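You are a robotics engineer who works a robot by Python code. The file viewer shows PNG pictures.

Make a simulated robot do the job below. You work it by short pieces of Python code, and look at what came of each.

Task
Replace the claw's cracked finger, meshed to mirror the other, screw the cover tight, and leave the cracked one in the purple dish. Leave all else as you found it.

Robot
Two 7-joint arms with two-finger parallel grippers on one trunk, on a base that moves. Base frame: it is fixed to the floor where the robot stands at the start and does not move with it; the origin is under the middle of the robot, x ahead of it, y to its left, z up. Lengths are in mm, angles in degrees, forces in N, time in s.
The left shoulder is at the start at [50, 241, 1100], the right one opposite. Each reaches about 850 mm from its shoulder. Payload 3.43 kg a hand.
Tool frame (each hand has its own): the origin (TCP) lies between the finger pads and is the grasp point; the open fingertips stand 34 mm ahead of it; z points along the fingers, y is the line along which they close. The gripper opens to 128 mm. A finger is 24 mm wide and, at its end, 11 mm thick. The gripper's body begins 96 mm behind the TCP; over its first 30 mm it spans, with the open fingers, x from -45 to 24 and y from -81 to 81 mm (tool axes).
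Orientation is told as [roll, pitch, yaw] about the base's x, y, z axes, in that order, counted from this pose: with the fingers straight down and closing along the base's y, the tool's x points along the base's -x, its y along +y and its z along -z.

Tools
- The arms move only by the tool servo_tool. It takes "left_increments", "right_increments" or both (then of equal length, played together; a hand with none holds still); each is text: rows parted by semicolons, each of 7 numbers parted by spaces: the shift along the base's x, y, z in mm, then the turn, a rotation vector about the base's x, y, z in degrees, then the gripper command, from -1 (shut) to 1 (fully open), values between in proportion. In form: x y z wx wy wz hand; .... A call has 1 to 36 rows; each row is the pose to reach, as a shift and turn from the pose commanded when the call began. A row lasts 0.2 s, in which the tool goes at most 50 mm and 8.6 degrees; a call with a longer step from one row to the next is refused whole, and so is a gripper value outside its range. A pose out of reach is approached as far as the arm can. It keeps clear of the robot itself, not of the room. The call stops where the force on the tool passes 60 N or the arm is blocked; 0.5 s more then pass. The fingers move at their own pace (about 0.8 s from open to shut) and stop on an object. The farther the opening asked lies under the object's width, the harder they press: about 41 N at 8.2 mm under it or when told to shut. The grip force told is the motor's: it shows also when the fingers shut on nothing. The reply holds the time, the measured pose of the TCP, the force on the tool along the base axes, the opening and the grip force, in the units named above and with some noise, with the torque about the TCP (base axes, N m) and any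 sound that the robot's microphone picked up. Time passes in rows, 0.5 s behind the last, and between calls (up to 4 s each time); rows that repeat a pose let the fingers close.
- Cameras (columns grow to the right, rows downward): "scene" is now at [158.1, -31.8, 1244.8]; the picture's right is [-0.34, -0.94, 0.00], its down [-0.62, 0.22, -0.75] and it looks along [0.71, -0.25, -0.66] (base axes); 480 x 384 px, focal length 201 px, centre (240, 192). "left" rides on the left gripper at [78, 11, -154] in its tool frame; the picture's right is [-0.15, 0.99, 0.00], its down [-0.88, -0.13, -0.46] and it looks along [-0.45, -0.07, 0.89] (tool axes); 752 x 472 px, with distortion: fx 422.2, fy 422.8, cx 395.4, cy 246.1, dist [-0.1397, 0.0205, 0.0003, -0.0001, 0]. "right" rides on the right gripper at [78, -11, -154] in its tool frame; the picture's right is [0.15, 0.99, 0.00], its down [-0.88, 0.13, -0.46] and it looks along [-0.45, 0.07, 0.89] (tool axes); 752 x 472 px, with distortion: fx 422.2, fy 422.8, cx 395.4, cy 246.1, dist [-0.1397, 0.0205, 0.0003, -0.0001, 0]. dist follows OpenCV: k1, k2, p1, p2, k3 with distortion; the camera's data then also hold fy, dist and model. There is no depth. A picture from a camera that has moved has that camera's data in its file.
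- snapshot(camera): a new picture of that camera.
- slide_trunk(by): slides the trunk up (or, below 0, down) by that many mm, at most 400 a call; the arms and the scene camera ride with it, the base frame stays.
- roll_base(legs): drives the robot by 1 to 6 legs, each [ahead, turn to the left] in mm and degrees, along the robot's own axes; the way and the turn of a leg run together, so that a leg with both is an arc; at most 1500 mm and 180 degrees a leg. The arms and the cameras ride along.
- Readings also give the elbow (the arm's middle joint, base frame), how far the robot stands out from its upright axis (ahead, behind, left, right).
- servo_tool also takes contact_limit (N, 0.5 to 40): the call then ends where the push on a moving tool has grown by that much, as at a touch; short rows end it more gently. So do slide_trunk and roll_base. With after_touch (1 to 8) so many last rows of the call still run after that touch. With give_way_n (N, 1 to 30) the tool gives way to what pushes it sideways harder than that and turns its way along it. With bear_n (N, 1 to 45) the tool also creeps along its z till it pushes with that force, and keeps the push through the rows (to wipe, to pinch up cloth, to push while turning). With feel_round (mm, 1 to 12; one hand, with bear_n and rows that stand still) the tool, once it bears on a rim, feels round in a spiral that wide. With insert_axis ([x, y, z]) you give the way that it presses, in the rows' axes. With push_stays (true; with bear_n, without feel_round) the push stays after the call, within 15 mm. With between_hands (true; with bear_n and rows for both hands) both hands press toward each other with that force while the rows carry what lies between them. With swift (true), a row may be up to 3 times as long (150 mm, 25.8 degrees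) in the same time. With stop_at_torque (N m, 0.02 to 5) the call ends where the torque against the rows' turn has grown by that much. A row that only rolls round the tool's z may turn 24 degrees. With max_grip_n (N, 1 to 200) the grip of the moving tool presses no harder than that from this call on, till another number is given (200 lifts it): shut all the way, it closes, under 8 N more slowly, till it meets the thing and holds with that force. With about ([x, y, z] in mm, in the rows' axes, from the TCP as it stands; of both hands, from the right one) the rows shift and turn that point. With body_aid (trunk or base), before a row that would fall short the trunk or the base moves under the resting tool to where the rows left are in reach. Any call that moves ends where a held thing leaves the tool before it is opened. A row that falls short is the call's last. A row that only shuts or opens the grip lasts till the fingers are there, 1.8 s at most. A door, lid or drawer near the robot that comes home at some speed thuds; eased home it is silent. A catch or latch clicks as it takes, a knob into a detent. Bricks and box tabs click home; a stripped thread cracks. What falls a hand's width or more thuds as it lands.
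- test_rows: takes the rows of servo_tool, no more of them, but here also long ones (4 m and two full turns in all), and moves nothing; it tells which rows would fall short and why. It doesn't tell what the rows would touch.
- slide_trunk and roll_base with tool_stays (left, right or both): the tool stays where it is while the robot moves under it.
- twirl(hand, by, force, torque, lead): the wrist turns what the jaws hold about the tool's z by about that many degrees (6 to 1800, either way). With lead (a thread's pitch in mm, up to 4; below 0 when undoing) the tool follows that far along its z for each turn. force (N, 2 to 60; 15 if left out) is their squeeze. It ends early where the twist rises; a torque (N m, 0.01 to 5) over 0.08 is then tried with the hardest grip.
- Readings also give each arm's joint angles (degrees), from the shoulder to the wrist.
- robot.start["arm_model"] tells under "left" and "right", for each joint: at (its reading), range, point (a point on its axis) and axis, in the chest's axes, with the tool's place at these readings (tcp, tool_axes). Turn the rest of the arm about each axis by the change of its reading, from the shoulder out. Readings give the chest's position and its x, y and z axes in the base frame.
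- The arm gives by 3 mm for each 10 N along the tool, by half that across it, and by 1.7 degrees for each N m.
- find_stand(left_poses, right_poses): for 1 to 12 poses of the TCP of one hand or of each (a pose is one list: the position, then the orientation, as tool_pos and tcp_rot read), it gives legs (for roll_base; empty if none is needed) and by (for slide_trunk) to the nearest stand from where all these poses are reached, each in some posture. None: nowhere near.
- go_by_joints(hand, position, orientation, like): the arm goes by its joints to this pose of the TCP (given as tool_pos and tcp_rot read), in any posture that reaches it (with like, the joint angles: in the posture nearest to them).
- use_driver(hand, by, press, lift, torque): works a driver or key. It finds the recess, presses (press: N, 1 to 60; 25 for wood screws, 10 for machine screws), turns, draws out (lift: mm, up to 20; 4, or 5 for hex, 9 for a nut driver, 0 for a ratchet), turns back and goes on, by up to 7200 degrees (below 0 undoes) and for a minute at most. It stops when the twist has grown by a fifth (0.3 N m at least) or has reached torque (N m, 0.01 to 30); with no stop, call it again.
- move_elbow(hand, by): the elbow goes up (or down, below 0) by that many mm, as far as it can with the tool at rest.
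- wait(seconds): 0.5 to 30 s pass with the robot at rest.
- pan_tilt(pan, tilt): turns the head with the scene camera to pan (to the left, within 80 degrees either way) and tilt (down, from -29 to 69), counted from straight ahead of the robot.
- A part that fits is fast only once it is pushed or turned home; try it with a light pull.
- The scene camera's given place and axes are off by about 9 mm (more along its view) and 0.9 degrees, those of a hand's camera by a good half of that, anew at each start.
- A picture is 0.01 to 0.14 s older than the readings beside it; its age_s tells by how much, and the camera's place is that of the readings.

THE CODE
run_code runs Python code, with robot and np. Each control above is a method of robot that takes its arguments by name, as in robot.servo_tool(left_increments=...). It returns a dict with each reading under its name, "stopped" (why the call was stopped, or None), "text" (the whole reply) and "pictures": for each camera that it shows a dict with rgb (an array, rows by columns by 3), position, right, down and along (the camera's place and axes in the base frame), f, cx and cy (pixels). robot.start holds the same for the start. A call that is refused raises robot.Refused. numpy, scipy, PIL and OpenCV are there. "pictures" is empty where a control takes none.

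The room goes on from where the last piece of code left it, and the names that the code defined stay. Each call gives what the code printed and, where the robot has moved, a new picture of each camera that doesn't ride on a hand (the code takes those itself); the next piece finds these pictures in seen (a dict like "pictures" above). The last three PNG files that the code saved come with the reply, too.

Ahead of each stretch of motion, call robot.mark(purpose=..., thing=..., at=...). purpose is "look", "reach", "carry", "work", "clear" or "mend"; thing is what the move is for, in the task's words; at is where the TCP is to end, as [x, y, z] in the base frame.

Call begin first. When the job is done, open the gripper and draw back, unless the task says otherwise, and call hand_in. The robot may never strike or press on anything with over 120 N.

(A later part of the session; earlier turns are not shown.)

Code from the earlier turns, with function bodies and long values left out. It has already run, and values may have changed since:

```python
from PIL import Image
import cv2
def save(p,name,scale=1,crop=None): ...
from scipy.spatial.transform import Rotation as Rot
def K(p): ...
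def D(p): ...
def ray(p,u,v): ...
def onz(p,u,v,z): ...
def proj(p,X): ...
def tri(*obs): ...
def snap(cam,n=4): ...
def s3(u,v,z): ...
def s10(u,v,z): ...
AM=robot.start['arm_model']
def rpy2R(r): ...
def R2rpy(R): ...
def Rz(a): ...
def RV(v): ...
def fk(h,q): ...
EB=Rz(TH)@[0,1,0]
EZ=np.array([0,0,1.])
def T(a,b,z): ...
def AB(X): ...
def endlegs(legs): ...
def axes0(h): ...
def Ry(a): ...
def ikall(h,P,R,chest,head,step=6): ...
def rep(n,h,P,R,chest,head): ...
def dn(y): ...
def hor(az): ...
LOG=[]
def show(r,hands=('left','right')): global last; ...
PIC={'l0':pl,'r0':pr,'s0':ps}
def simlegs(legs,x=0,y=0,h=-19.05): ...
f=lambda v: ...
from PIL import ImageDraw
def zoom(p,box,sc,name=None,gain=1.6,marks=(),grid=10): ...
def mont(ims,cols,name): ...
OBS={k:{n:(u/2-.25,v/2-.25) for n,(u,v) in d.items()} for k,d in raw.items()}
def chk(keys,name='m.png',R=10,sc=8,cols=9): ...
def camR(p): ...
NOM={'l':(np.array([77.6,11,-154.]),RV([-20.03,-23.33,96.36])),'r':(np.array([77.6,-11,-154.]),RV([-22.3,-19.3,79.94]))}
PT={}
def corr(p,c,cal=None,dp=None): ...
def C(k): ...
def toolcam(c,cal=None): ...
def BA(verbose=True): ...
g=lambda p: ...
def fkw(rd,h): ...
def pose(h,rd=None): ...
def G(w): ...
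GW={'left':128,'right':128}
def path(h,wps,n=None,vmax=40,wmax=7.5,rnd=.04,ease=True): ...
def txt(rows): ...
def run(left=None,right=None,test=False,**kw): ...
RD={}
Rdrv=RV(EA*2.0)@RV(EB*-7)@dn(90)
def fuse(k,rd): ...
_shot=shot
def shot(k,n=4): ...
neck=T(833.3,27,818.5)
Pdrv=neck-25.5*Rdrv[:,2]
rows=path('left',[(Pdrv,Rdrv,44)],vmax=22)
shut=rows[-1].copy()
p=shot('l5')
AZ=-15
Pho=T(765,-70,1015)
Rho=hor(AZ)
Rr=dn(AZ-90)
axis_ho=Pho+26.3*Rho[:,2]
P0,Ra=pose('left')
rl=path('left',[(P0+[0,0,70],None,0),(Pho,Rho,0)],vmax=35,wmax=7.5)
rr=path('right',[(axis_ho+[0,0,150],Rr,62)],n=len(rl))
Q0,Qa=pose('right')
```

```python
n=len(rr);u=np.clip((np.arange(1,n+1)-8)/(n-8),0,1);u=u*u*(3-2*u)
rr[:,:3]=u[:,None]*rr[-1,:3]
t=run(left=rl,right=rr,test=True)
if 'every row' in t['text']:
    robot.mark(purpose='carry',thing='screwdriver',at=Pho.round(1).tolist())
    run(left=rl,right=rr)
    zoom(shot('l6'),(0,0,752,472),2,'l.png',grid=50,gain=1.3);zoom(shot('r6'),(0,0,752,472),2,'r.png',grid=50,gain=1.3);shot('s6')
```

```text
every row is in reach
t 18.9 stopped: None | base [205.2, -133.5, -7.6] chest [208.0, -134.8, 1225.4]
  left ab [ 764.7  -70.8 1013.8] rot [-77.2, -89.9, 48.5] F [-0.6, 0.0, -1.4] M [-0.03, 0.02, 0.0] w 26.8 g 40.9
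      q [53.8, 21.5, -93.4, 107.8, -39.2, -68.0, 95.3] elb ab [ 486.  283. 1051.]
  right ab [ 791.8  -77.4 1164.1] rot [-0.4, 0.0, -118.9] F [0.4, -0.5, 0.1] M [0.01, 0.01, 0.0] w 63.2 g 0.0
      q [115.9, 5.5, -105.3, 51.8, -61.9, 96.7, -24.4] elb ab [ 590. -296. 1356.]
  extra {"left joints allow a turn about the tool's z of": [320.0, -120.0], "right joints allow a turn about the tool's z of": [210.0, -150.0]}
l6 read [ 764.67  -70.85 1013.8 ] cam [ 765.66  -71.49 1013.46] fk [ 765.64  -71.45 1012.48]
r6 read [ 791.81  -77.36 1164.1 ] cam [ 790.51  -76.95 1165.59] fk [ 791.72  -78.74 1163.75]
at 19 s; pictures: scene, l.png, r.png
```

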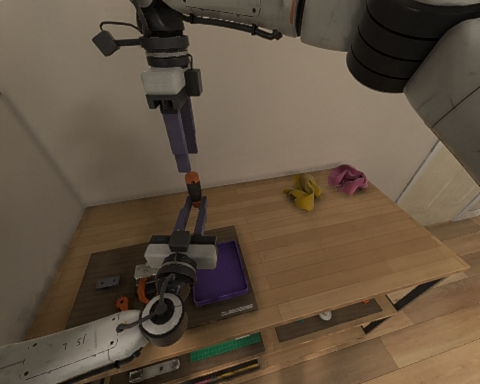

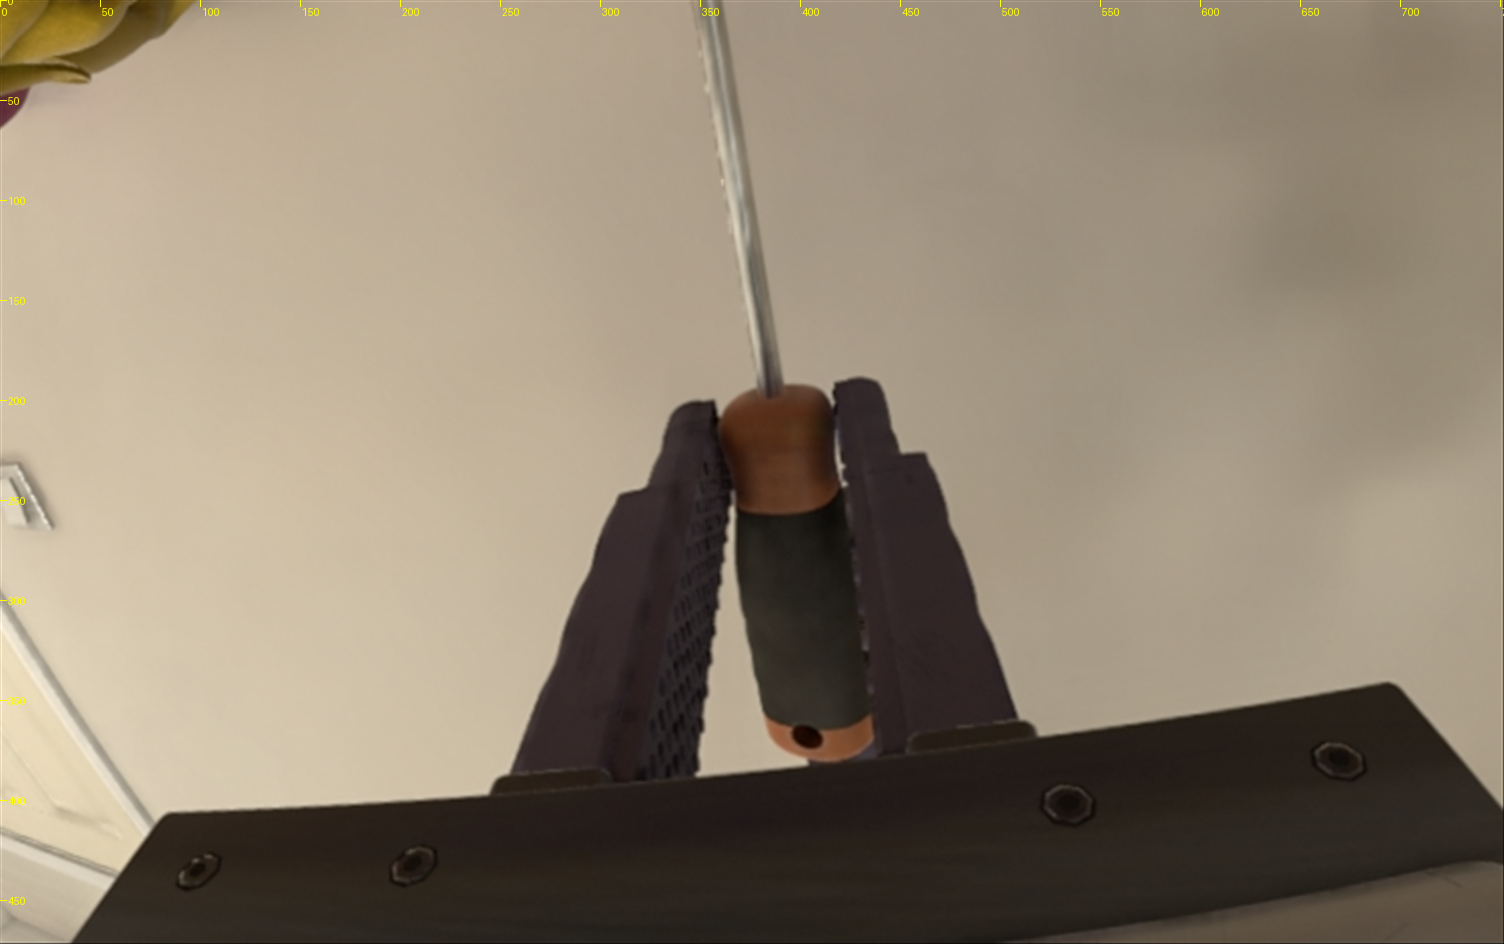

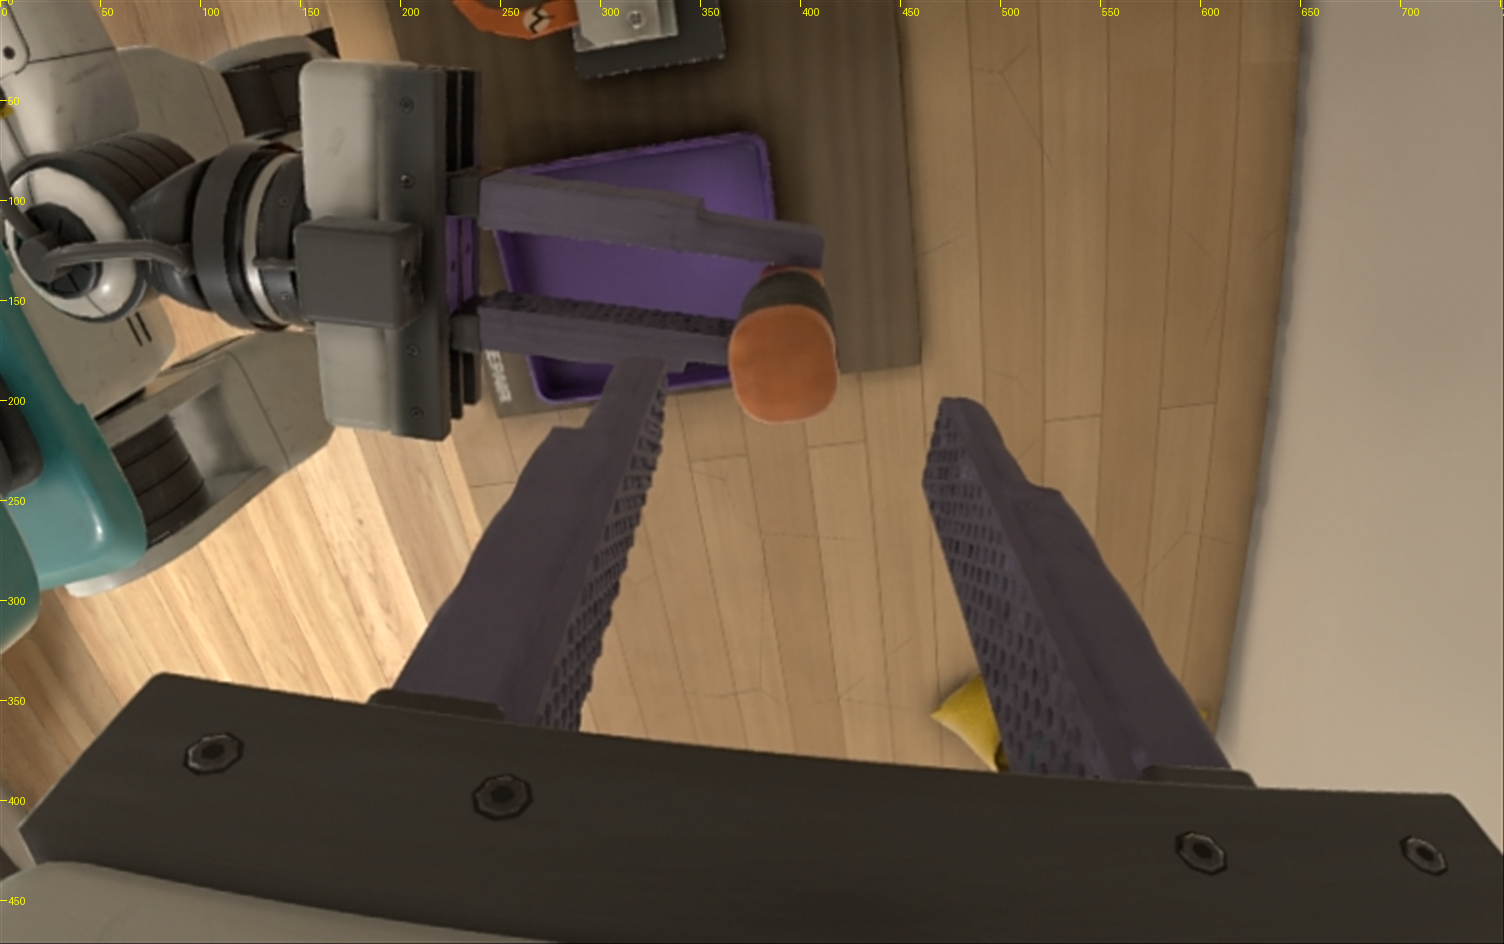

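```python
def rect(c,O,ex,ey,hw,hh,sc,name=None,gain=1.4,marks=(),grid=10):
    """picture of camera c laid on the plane O+ex*i+ey*j (i to the right, j downward)"""
    i,j=np.meshgrid(np.arange(-hw*sc,hw*sc)/sc,np.arange(-hh*sc,hh*sc)/sc)
    X=O+i[...,None]*ex+j[...,None]*ey
    Xc=(X-c['position'])@np.stack([c['right'],c['down'],c['along']],1);x=Xc[...,0]/Xc[...,2];y=Xc[...,1]/Xc[...,2]
    k1,k2,p1,p2,_=D(c);r2=x*x+y*y;f=1+k1*r2+k2*r2*r2
    u=(x*f+2*p1*x*y+p2*(r2+2*x*x))*c['f']+c['cx'];v=(y*f+p1*(r2+2*y*y)+2*p2*x*y)*c.get('fy',c['f'])+c['cy']
    b=cv2.remap(np.asarray(c['rgb'],np.float32),u.astype(np.float32),v.astype(np.float32),cv2.INTER_CUBIC)
    im=Image.fromarray(np.clip(255*(np.clip(b,0,None)/255*gain)**.85,0,255).astype(np.uint8));d=ImageDraw.Draw(im)
    if grid:
        for x in range(-(hw//grid)*grid,hw+1,grid):
            d.text(((x+hw)*sc+2,2),str(x),fill='yellow')
            for y in range(-(hh//grid)*grid,hh+1,grid): d.ellipse([(x+hw)*sc-1,(y+hh)*sc-1,(x+hw)*sc+1,(y+hh)*sc+1],fill='cyan')
        for y in range(-(hh//grid)*grid,hh+1,grid): d.text((2,(y+hh)*sc),str(y),fill='yellow')
    for m in marks:
        X,Y=((m-O)@ex+hw)*sc,((m-O)@ey+hh)*sc;d.line([(X-6,Y),(X+6,Y)],fill='lime');d.line([(X,Y-6),(X,Y+6)],fill='lime')
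    if name: im.save(name)
    im.arr=b
    return im
def tp(k):
    p=PIC[k];Rt=camR(p)@NOM[k[0]][1].T;return p['position']-Rt@NOM[k[0]][0],Rt
def onplane(c,u,v,O,nrm):
    o,d=ray(c,u,v);return o+d*((O-o)@nrm)/(d@nrm)
PR,RR=tp('r6');PL,RL=tp('l6')
a=rect(C('r6'),PR+RR[:,2]*(PR[2]-1093),RR[:,1],-RR[:,0],30,30,12)
b=rect(C('l6'),PL+26.3*RL[:,2],RL[:,1],-RL[:,0],30,110,6,gain=1.8)
mont([a,b],2,'m.png')
print('left axis in right tool',RR.T@(PL+26.3*RL[:,2]-PR),RR.T@RL[:,0])
tc=toolcam('l');gl=g(PIC['l6'])
for v in (10,60,120,180):
    u0=int(354+(v/180)*28);print(v,u0-14,gl[v,u0-14:u0+15].round())
```

```text
left axis in right tool [ -0.46  -0.01 151.28] [-0.  0.  1.]
10 341 [114. 114. 115. 115. 113. 112. 103. 100. 102.  96.  92.  91.  87.  80.  86. 107. 106.  85.  71.  70.  73.  81.  97. 105. 105. 106. 106. 105. 105.]
60 349 [113. 113. 113. 112. 112. 112. 113. 119. 129. 137. 135. 123. 107.  95.  94. 107. 109.  94.  81.  77.  75.  80.  96. 106. 107. 108. 109. 109. 109.]
120 358 [115. 115. 115. 115. 115. 115. 115. 112. 109. 122. 144. 150. 135. 119. 110. 110. 104.  86.  76.  79.  81.  79.  89. 106. 110. 111. 110. 111. 109.]
180 368 [118. 118. 117. 117. 118. 118. 118. 117. 112. 109. 120. 126. 102.  72.  48.  38.  43.  51.  58.  69.  73.  79.  99. 112. 116. 115. 115. 115. 115.]
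at 19 s; pictures: m.png
```

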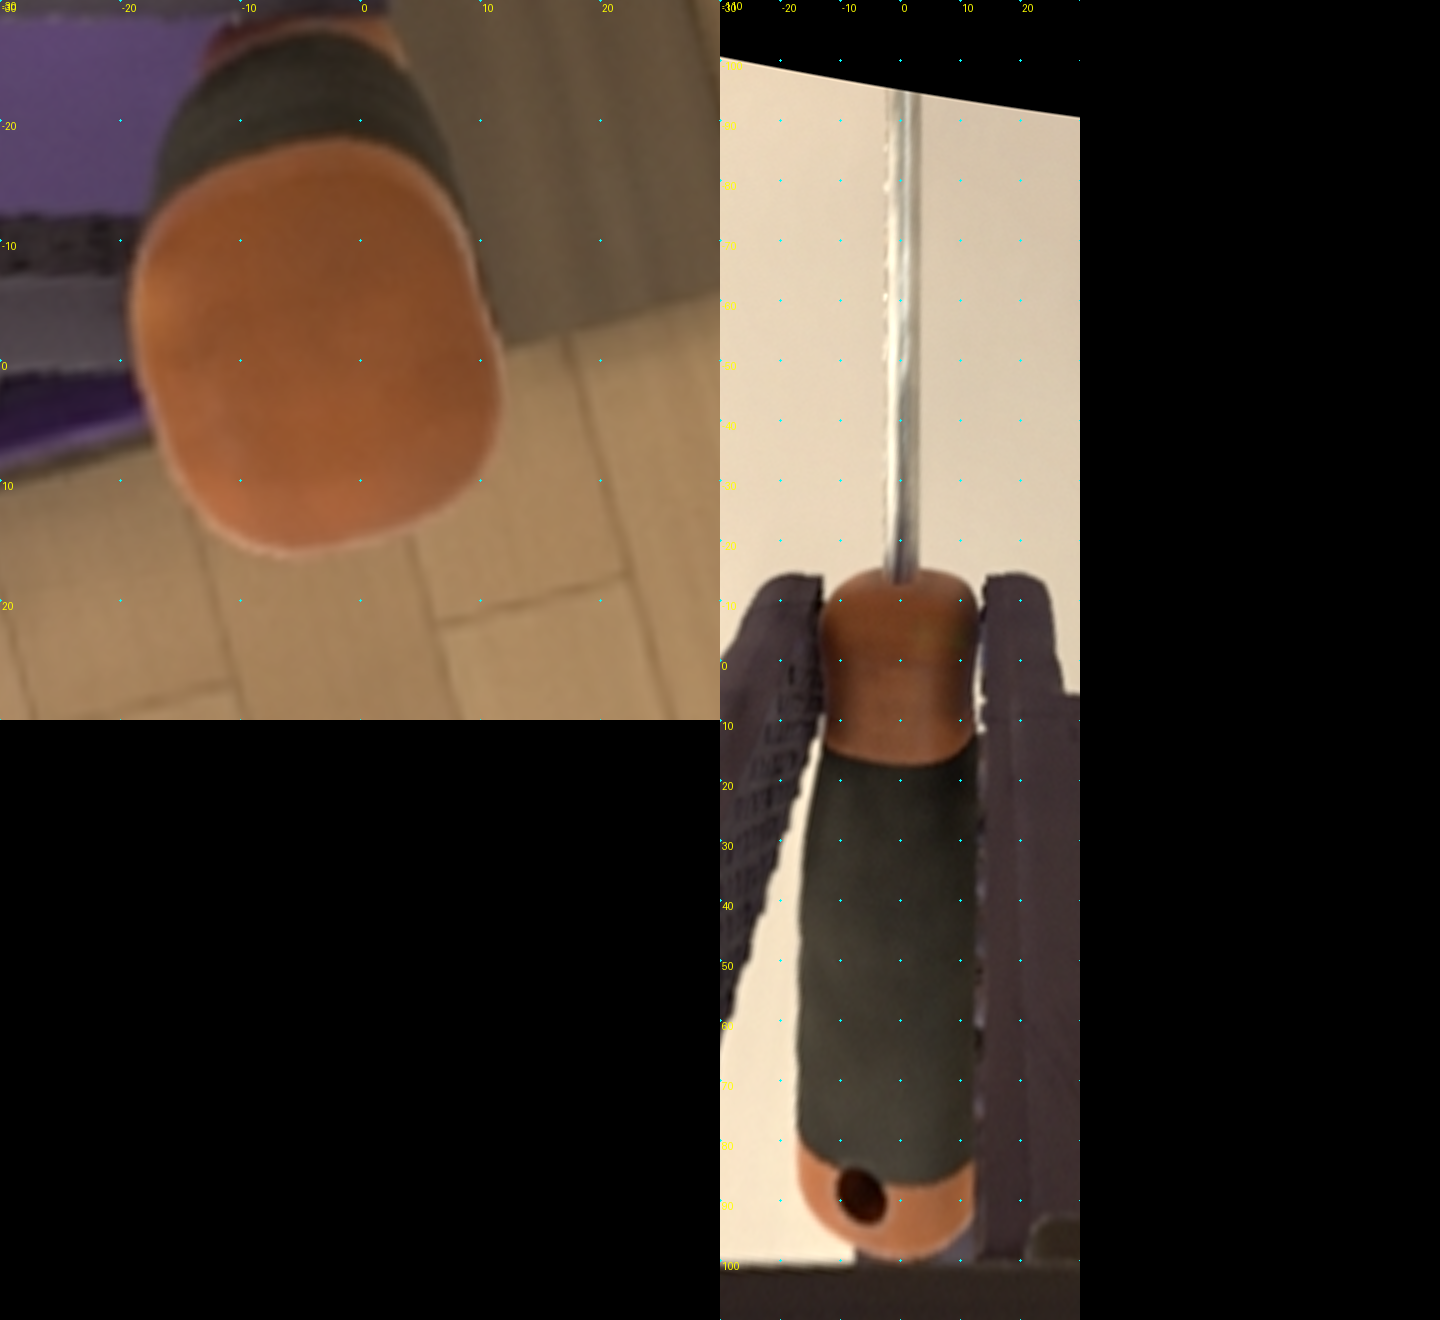

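```python
capc=PR+RR@[-0.2,-3.75,PR[2]-1093];neckc=PR+RR@[0.45,-1.4,PR[2]-1007]
dz=(neckc-capc)/np.linalg.norm(neckc-capc)
def align(R,z): 
    v=np.cross(R[:,2],z);return Rot.from_rotvec(v).as_matrix()@R
Rg=align(RR@Rz(-15),dz);Pg=capc+dz*(1093-1065.5)
robot.mark(purpose='reach',thing='screwdriver',at=Pg.round(1).tolist())
off=pose('right')[0]-PR
run(right=path('right',[(Pg-dz*65+off,Rg,54),(Pg+off,Rg,42)],vmax=25))
shot('l7');shot('r7');shot('s7')
PR,RR=tp('r7');PL,RL=tp('l7');w=last['right_grip_width']
c=C('l7')
mk=[PR+RR@[sx*11.6,-w/2,z] for sx in(-1,1) for z in(34,10,-10)]
b=rect(c,PL+25*RL[:,2],RL[:,1],-RL[:,0],35,100,6,gain=2.2,marks=[onplane(c,*proj(c,m),PL+25*RL[:,2],RL[:,2]) for m in mk])
a=rect(C('r7'),PR+RR[:,2]*(PR[2]-1093),RR[:,1],-RR[:,0],40,50,12,gain=2)
mont([a,b],2,'m.png');zoom(PIC['r7'],(0,0,752,472),2,'r.png',grid=50,gain=1.3)
print('left axis in right tool',RR.T@(PL+25*RL[:,2]-PR),RR.T@RL[:,0]*57.3)
```

```text
t 20.6 stopped: None | base [205.2, -133.5, -7.6] chest [207.8, -133.8, 1224.2]
  right ab [ 788.5  -76.7 1065.9] rot [1.8, 0.0, -104.0] F [0.3, 0.7, 0.6] M [-0.01, 0.0, 0.02] w 43.0 g 0.1
      q [109.6, 9.9, -109.1, 65.7, -67.4, 83.7, -32.2] elb ab [ 603. -317. 1322.]
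  extra {"right joints allow a turn about the tool's z of": [220.0, -140.0]}
l7 read [ 764.84  -70.7  1013.7 ] cam [ 765.81  -71.38 1013.45] fk [ 765.2   -70.25 1012.44]
r7 read [ 788.46  -76.74 1065.9 ] cam [ 785.73  -75.82 1065.34] fk [ 787.22  -76.53 1065.16]
left axis in right tool [-0.87  0.74 52.38] [-0.18 -1.9  57.27]
at 21 s; pictures: scene, m.png, r.png
```

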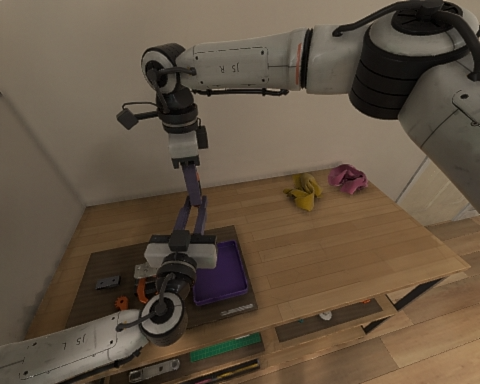

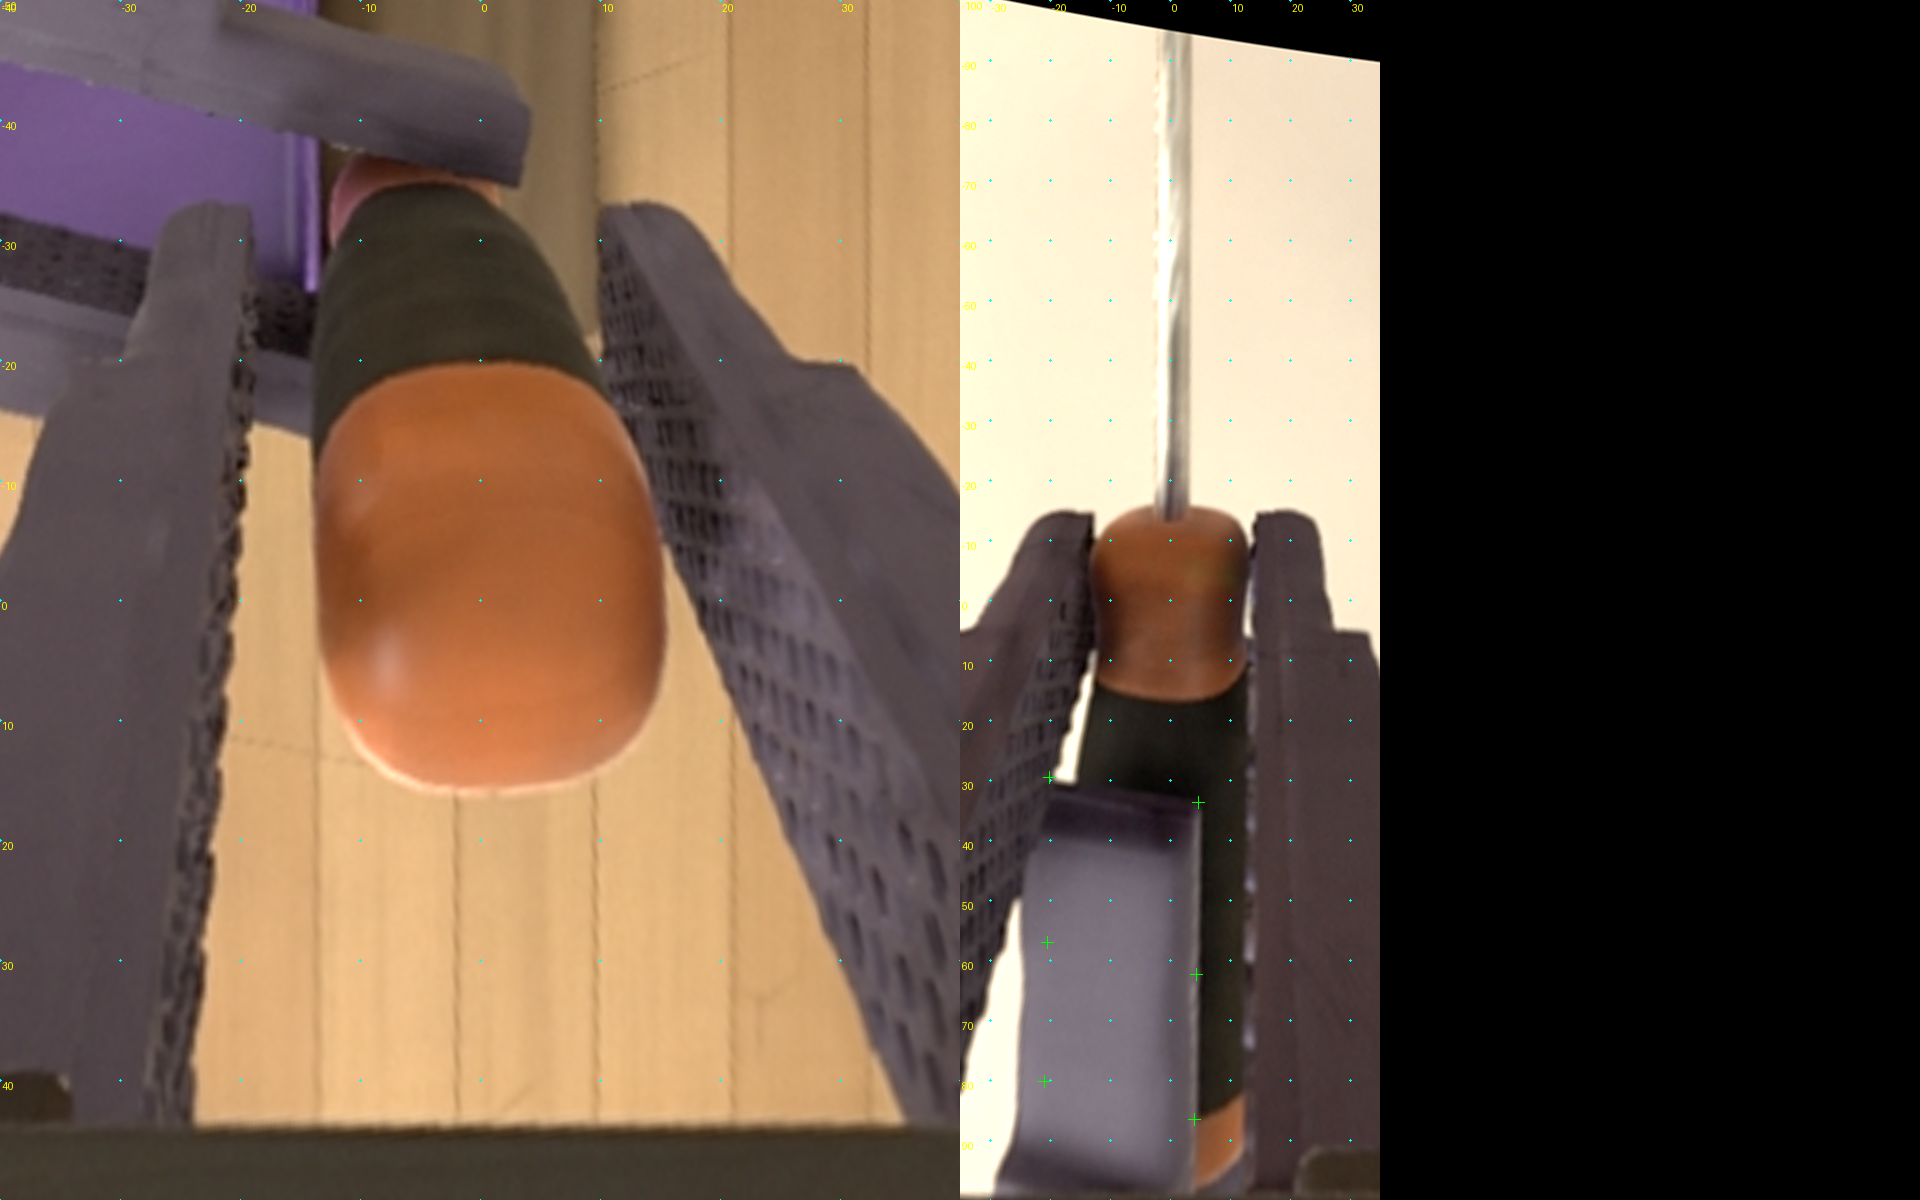

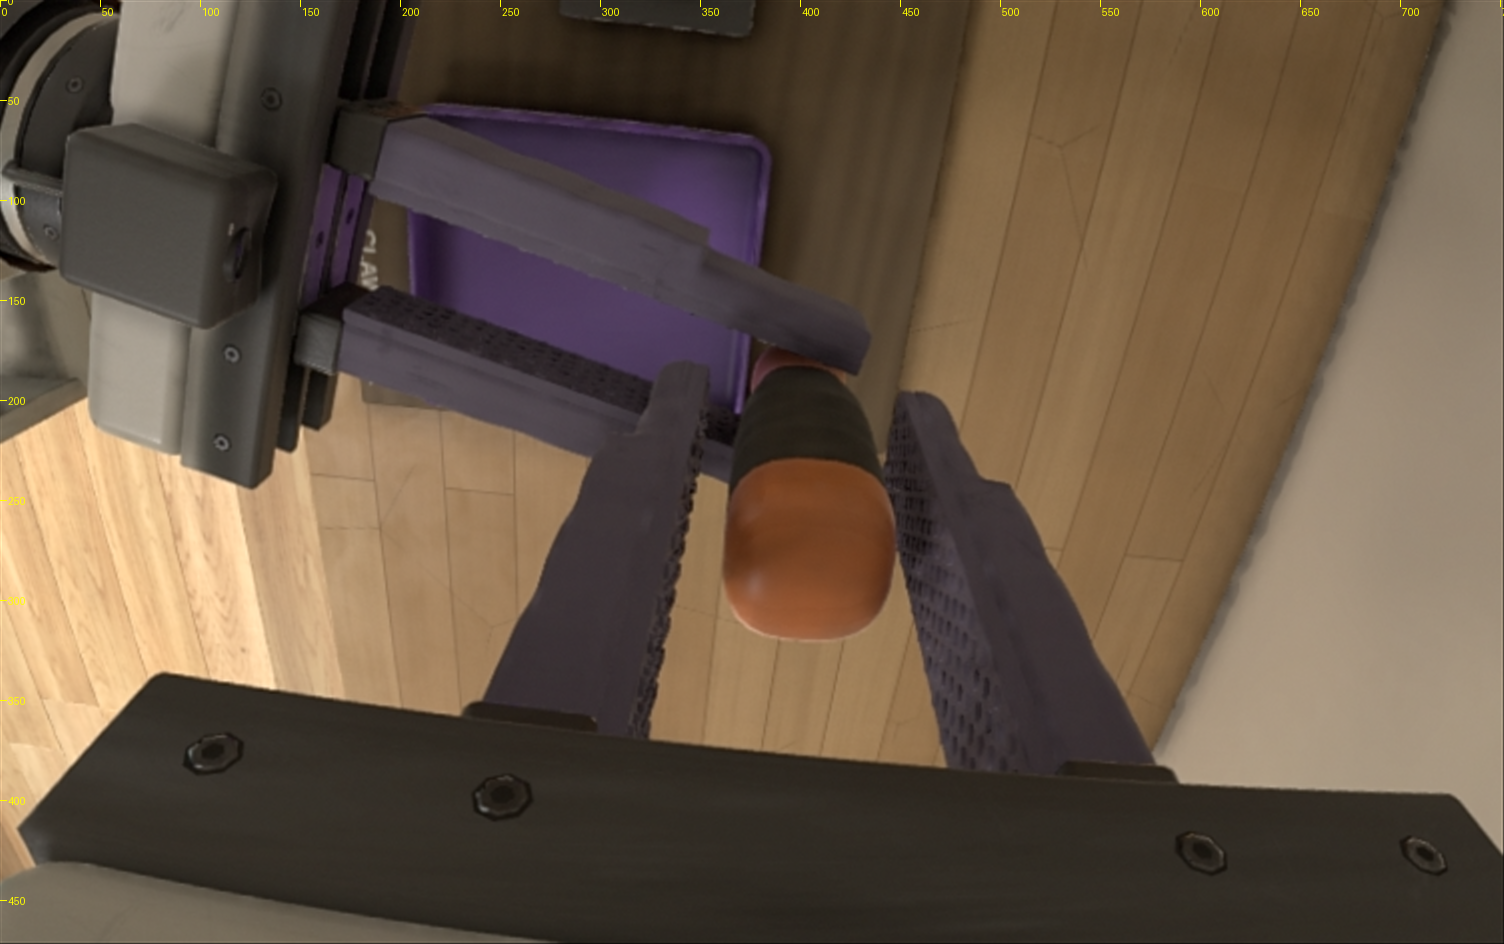

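```python
d=RR@[-1.0,0.8,0]
run(right=np.array([[*d,0,0,0,40],[*d,0,0,0,0]]))
show(last,['left'])
def jac(h,q):
    m=AM[h];Rr=np.eye(3);t=np.zeros(3);pts=[];ax=[]
    for i in range(7):
        p=np.array(m['point'][i]);a=np.array(m['axis'][i]);a=a/np.linalg.norm(a)
        pts.append(Rr@p+t);ax.append(Rr@a)
        Ri=cv2.Rodrigues(a*np.radians(q[i]-m['at'][i]))[0];t=t+Rr@(p-Ri@p);Rr=Rr@Ri
    P=Rr@np.array(m['tcp'])+t
    return np.array([np.r_[np.cross(a,P-p)/1000,a] for a,p in zip(ax,pts)]).T
def sim(h,rd,rows,sub=3):
    q=np.array(rd[h+'_joint angles']);A=np.array(rd['chest axes']).T;P0,Ra,_=fk(h,q);out=[];prev=np.zeros(7)
    for r in rows:
        for s in range(1,sub+1):
            x=prev+(r-prev)*s/sub
            for it in range(2):
                P,R,pts=fk(h,q);e=np.r_[(P0+A.T@x[:3]-P)/1000,Rot.from_matrix(RV(A.T@x[3:6])@Ra@R.T).as_rotvec()]
                q=q+np.degrees(np.linalg.pinv(jac(h,q))@e)
        prev=r;out.append(np.r_[q,AB(A@pts[3]+rd['chest position'])])
    return np.array(out)
print(sim('left',RD['l5'],rl)[-1],RD['l6']['left_joint angles'])
print(sim('right',RD['l5'],rr)[-1],RD['l6']['right_joint angles'])
print(last['stands out'])
mont([zoom(PIC['r0'],(500,0,660,200),4,grid=20),zoom(PIC['r3'],(570,0,670,100),6),zoom(PIC['l0'],(420,0,490,100),6)],3,'m.png')
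```

```text
t 21.6 stopped: None | base [205.2, -133.5, -7.6] chest [207.8, -133.7, 1224.2]
  right ab [ 787.8  -77.  1066.4] rot [1.6, 0.1, -103.6] F [-0.9, 0.5, -1.1] M [0.05, 0.07, 0.0] w 28.9 g 40.6
      q [109.5, 10.1, -109.0, 65.5, -67.5, 83.8, -32.9] elb ab [ 606. -321. 1321.]
  extra {"right joints allow a turn about the tool's z of": [220.0, -140.0]}
t 21.6 stopped: None | base [205.2, -133.5, -7.6] chest [207.8, -133.7, 1224.2]
  left ab [ 765.   -70.6 1013.5] rot [-68.8, -89.9, 40.0] F [0.5, -0.4, -1.5] M [-0.03, 0.01, 0.01] w 26.8 g 40.5
      q [53.9, 21.5, -93.3, 108.0, -38.9, -68.1, 95.1] elb ab [ 487.  285. 1050.]
  extra {"right joints allow a turn about the tool's z of": [220.0, -140.0]}
[  52.82   21.55  -92.11  107.9   -39.41  -67.39   94.08  481.55  283.57 1046.83] [53.8, 21.5, -93.4, 107.8, -39.2, -68.0, 95.3]
[ 110.77    6.43  -93.58   51.96  -72.64  101.68  -22.24  598.84 -299.79 1335.09] [115.9, 5.5, -105.3, 51.8, -61.9, 96.7, -24.4]
[616.0, 280.0, 389.0, 348.0]
at 22 s; pictures: scene, m.png
```

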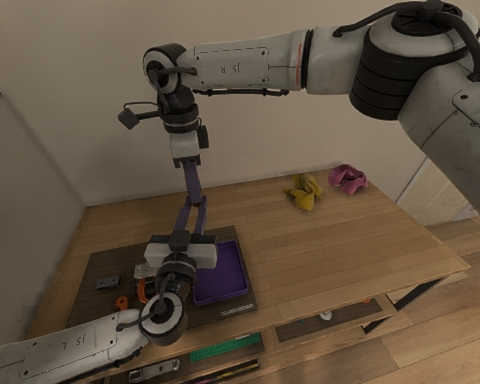

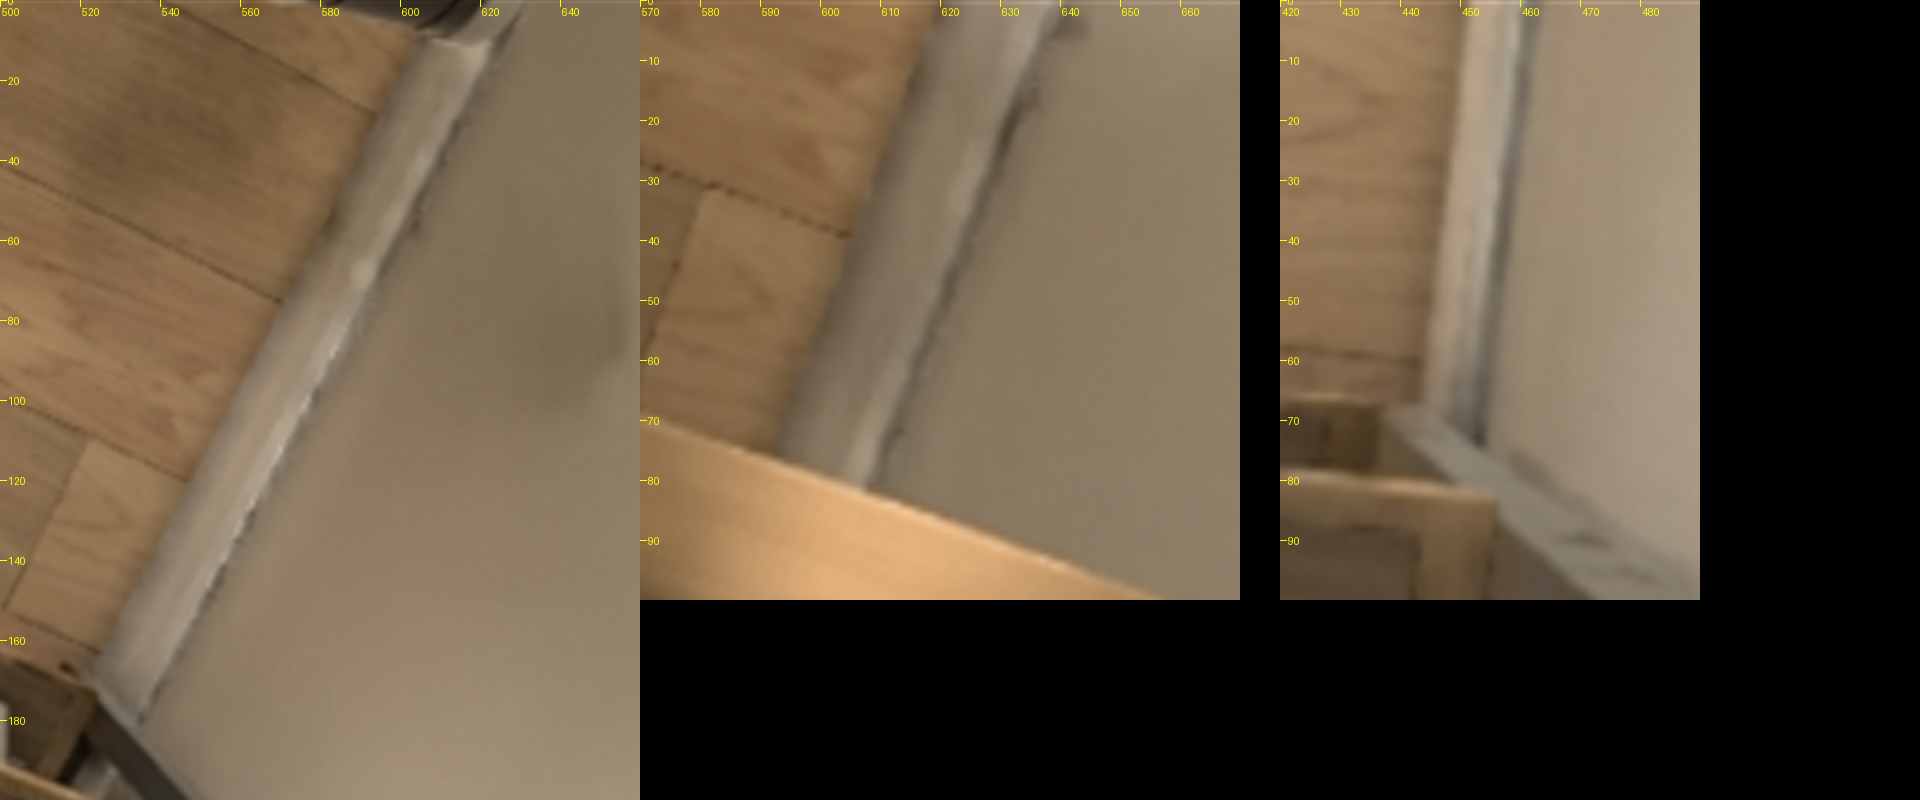

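```python
print('skirt foot',AB(onz(C('r0'),570.5,75,0)),AB(onz(C('r3'),605,39.5,0)),AB(onz(C('l0'),444,60,0)))
for z in(60,80,100,120): print(z,AB(onz(C('r0'),562.5,130,z)),AB(onz(C('r3'),620.5,50,z)),AB(onz(C('l0'),456.5,45,z)))
def pred(h,rows,rd=None,all=False):
    s=sim(h,rd or last,rows);rg=np.array(AM[h]['range'])
    mg=np.minimum(s[:,:7]-rg[:,0],rg[:,1]-s[:,:7])
    if all: print(s.round())
    print('pred',h,len(rows),'rows; end',s[-1].round(),'max elbow b',s[:,8].max().round(),'min margins',mg.min(0).round())
    return s
P0,Ra=pose('left')
for tgt,R in ((T(770,200,900),RV(EB*-35)@dn(0)),(T(780,190,890),RV(EB*-45)@dn(0)),(T(770,215,870),RV(EB*-20)@dn(0)),(T(800,180,950),hor(5))):
    rows=path('left',[(P0-30*Ra[:,2],None,50),(tgt,R,30)])
    pred('left',rows);print(AB(tgt-236*R[:,2]))
```

```text
skirt foot [250.51 355.44   0.  ] [392.33 358.26   0.  ] [529.46 357.46   0.  ]
60 [396.12 386.49  60.  ] [412.27 389.5   60.  ] [491.21 375.04  60.  ]
80 [395.4  377.33  80.  ] [414.59 379.22  80.  ] [491.12 372.36  80.  ]
100 [394.67 368.17 100.  ] [416.91 368.93 100.  ] [491.02 369.68 100.  ]
120 [393.94 359.01 120.  ] [419.23 358.65 120.  ] [490.92 367.   120.  ]
pred left 11 rows; end [  71.   51.  -90.  106.   43.  -59.   62.  432.  413. 1155.] max elbow b 413.0 min margins [ 99.  46.  53.  23. 121.  44.  77.]
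[ 634.64  200.   1093.32]
pred left 10 rows; end [  66.   51.  -92.  107.   25.  -54.   74.  427.  411. 1138.] max elbow b 411.0 min margins [104.  46.  53.  25. 124.  44.  77.]
[ 613.12  190.   1056.88]
pred left 13 rows; end [  73.   45.  -90.   91.   63.  -64.   46.  457.  394. 1157.] max elbow b 401.0 min margins [ 97.  46.  53.  23. 101.  44.  77.]
[ 689.28  215.   1091.77]
pred left 10 rows; end [  49.   45.  -92.  103.  -47.  -66.  114.  412.  387. 1071.] max elbow b 387.0 min margins [115.  45.  52.  30. 117.  44.  58.]
[564.9  159.43 950.  ]
at 22 s; pictures: none, as the robot has not moved
```

```python
Pw=T(715,175,885);Rw=Rz(-10)@RV(EB*-45)@dn(0)
rl=path('left',[(P0-38*Ra[:,2],None,50),(Pw,Rw,24)],vmax=35)
ch=np.array(last['chest position'])
for sw,q,mg,e in ikall('left',P0,Ra,ch,-7.8,10):
    if q[5]<0 and -20<=sw<=40:
        rd=dict(last);rd['left_joint angles']=q;print(sw,AB(e).round(),q.round());pred('left',rl,rd)
```

```text
-20 [260.  69. 929.] [ -5. -16. -27. 108. -17. -20.  -1.]
pred left 11 rows; end [  2.  12.  -6. 120.  17. -74.  -3. 281. 232. 922.] max elbow b 232.0 min margins [ 55.   8. 118.  19. 147.  41. 169.]
-10 [276. 106. 920.] [ -1.  -9. -32. 108. -30. -23.  19.]
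pred left 11 rows; end [  5.  27. -16. 120.  20. -70.  12. 287. 303. 948.] max elbow b 303.0 min margins [ 60.  14. 113.  19. 134.  45. 153.]
0 [296. 141. 917.] [  4.  -3. -38. 108. -38. -28.  35.]
pred left 11 rows; end [  9.  37. -25. 120.  22. -66.  23. 298. 348. 976.] max elbow b 348.0 min margins [ 65.  21. 108.  19. 125.  49. 137.]
10 [319. 175. 920.] [  9.   3. -44. 108. -43. -33.  47.]
pred left 11 rows; end [  14.   44.  -33.  120.   23.  -62.   32.  310.  377. 1004.] max elbow b 377.0 min margins [ 70.  27. 102.  19. 120.  53. 125.]
20 [345. 206. 929.] [ 15.   9. -51. 108. -46. -39.  57.]
pred left 11 rows; end [  20.   49.  -42.  120.   23.  -60.   39.  322.  398. 1030.] max elbow b 398.0 min margins [ 76.  33.  96.  19. 118.  55. 115.]
30 [372. 232. 943.] [ 21.  13. -58. 108. -46. -45.  66.]
pred left 11 rows; end [  28.   53.  -51.  120.   23.  -57.   46.  335.  414. 1055.] max elbow b 414.0 min margins [ 83.  37.  88.  19. 117.  58. 107.]
40 [401. 254. 963.] [ 29.  17. -66. 108. -46. -51.  73.]
pred left 11 rows; end [  36.   57.  -62.  120.   23.  -55.   53.  348.  425. 1080.] max elbow b 425.0 min margins [ 91.  41.  80.  19. 117.  57.  99.]
at 22 s; pictures: none, as the robot has not moved
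```

```python
Pw=T(640,-45,925);Rw=RV(EB*-35)@dn(0)
GW['left']=0
rl=path('left',[(P0-28*Ra[:,2]-10*EZ,RV(Ra[:,1]*5)@Ra,50),(Pw,Rw,24)],vmax=35)
rl[:,6]=np.interp(np.arange(len(rl)),[0,4,len(rl)-1],[52,52,24])
rl=np.r_[[[0,0,0,0,0,0,52]],rl]
pred('left',rl,all=True)
TIP=np.array([0,0,168.]);Rs=dn(-90)
Ps=PT['scrR']+[0,0,14]-Rs@TIP
rr=path('right',[(Ps+[0,0,10]-EB*25,Rs,0),(Ps,Rs,0)],n=8)
rr=np.r_[np.zeros((7,7)),rr];rl=np.r_[rl,[rl[-1]]*(len(rr)-len(rl))]
Q0,Qa=pose('right')
for a,b in zip(rl,rr):
    R=RV(a[3:6])@Ra;P=P0+a[:3];Q=Q0+b[:3]
    print(AB(P+34*R[:,2]).round(),AB(Q).round(),(R.T@(np.r_[Q[:2],(P+34*R[:,2])[2]]-P)).round())
pred('right',rr);run(left=rl,right=rr,test=True)
HO=dict(L=(P0.copy(),Ra.copy()),R=(Q0.copy(),Qa.copy()),rd=dict(LOG[-1]))
```

```text
[[  54.   21.  -93.  108.  -39.  -68.   95.  485.  284. 1049.]
 [  54.   22.  -93.  111.  -37.  -69.   93.  482.  289. 1049.]
 [  53.   24.  -94.  115.  -32.  -72.   90.  479.  294. 1048.]
 [  53.   23.  -92.  118.  -24.  -77.   86.  479.  291. 1046.]
 [  53.   22.  -90.  121.  -16.  -83.   83.  481.  285. 1045.]
 [  52.   20.  -88.  122.   -8.  -88.   81.  483.  277. 1042.]
 [  52.   19.  -86.  123.   -1.  -93.   80.  485.  269. 1040.]
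 [  51.   17.  -83.  122.    6.  -97.   79.  487.  260. 1037.]
 [  50.   15.  -80.  121.   12. -102.   79.  487.  251. 1033.]
 [  50.   14.  -78.  120.   17. -104.   78.  487.  244. 1030.]
 [  49.   13.  -77.  120.   19. -106.   78.  487.  241. 1028.]]
pred left 11 rows; end [  49.   13.  -77.  120.   19. -106.   78.  487.  241. 1028.] max elbow b 294.0 min margins [115.  36.  53.  21. 125.   9.  77.]
[ 798.  -79. 1013.] [ 788.  -77. 1066.] [ 0. -0. 24.]
[ 788.  -77. 1009.] [ 788.  -77. 1066.] [-0. -0. 34.]
[769. -72. 998.] [ 788.  -77. 1066.] [-2. -0. 53.]
[754. -68. 983.] [ 788.  -77. 1066.] [-8. -2. 68.]
[740. -64. 968.] [ 788.  -77. 1066.] [-17.  -4.  81.]
[725. -60. 954.] [ 788.  -77. 1066.] [-29.  -7.  92.]
[709. -56. 939.] [ 788.  -77. 1066.] [-44. -12. 101.]
[693. -53. 925.] [ 784.  -71. 1066.] [-60. -12. 103.]
[677. -49. 911.] [ 775.  -59. 1065.] [-73.  -6. 100.]
[665. -46. 902.] [ 763.  -41. 1064.] [-78.   6.  93.]
[660. -45. 897.] [ 751.  -23. 1063.] [-75.  22.  86.]
[660. -45. 897.] [ 739.   -6. 1062.] [-65.  39.  79.]
[660. -45. 897.] [ 729.   12. 1060.] [-57.  57.  74.]
[660. -45. 897.] [ 729.   27. 1054.] [-57.  72.  74.]
[660. -45. 897.] [ 729.   33. 1051.] [-57.  78.  74.]
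pred right 15 rows; end [ 108.   -6. -107.   60.  -65.   84.  -23.  596. -235. 1312.] max elbow b -235.0 min margins [ 60.  17.  38.  58.  96.  31. 139.]
every row is in reach
at 22 s; pictures: scene
```

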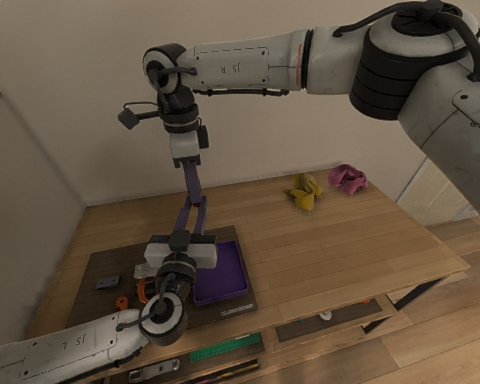

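```python
robot.mark(purpose='carry',thing='screwdriver',at=Ps.round(1).tolist())
run(left=rl,right=rr)
shot('l8');shot('r8');shot('s8')
def viewtip(i,scr,half=40,sc=8):
    PR,RR=tp('r%s'%i);tip=PR+RR@TIP;ims=[]
    for k in('l%s'%i,'r%s'%i):
        c=C(k);u,v=proj(c,PT[scr]).round();print(k,'screw',proj(c,PT[scr]),'tip',proj(c,tip))
        ims.append(zoom(c,(u-half,v-half,u+half,v+half),sc,marks=[proj(c,PT[scr]),proj(c,tip)],gain=1.3))
    mont(ims,2,'m.png')
zoom(PIC['l8'],(0,0,752,472),2,'l.png',grid=50,gain=1.3);zoom(PIC['r8'],(0,0,752,472),2,'r.png',grid=50,gain=1.3);viewtip(8,'scrR',50)
```

```text
t 25.5 stopped: None | base [205.2, -133.5, -7.6] chest [208.6, -132.1, 1226.4]
  left ab [640.2 -44.4 925. ] rot [-0.3, -35.3, -13.8] F [-0.4, 0.7, 0.2] M [0.01, -0.02, 0.0] w 24.1 g 0.1
      q [50.1, 13.8, -78.0, 120.1, 19.0, -104.9, 79.1] elb ab [ 489.  244. 1033.]
  right ab [ 729.8   30.7 1050.6] rot [0.1, 0.1, -103.7] F [-0.2, 0.5, -2.0] M [0.0, -0.01, 0.01] w 28.9 g 40.8
      q [107.2, -5.0, -106.5, 60.1, -66.0, 83.5, -22.7] elb ab [ 597. -237. 1311.]
  extra {"left joints allow a turn about the tool's z of": [310.0, -130.0], "right joints allow a turn about the tool's z of": [200.0, -150.0]}
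l8 read [640.17 -44.38 925.  ] cam [640.22 -43.33 924.08] fk [640.08 -43.49 926.28]
r8 read [ 729.85   30.68 1050.6 ] cam [ 728.3    31.43 1050.19] fk [ 730.06   33.48 1050.91]
l8 screw [519.18 219.74] tip [522.18 238.05]
r8 screw [395.84 138.5 ] tip [396.53 143.63]
at 26 s; pictures: scene, l.png, r.png, m.png
```

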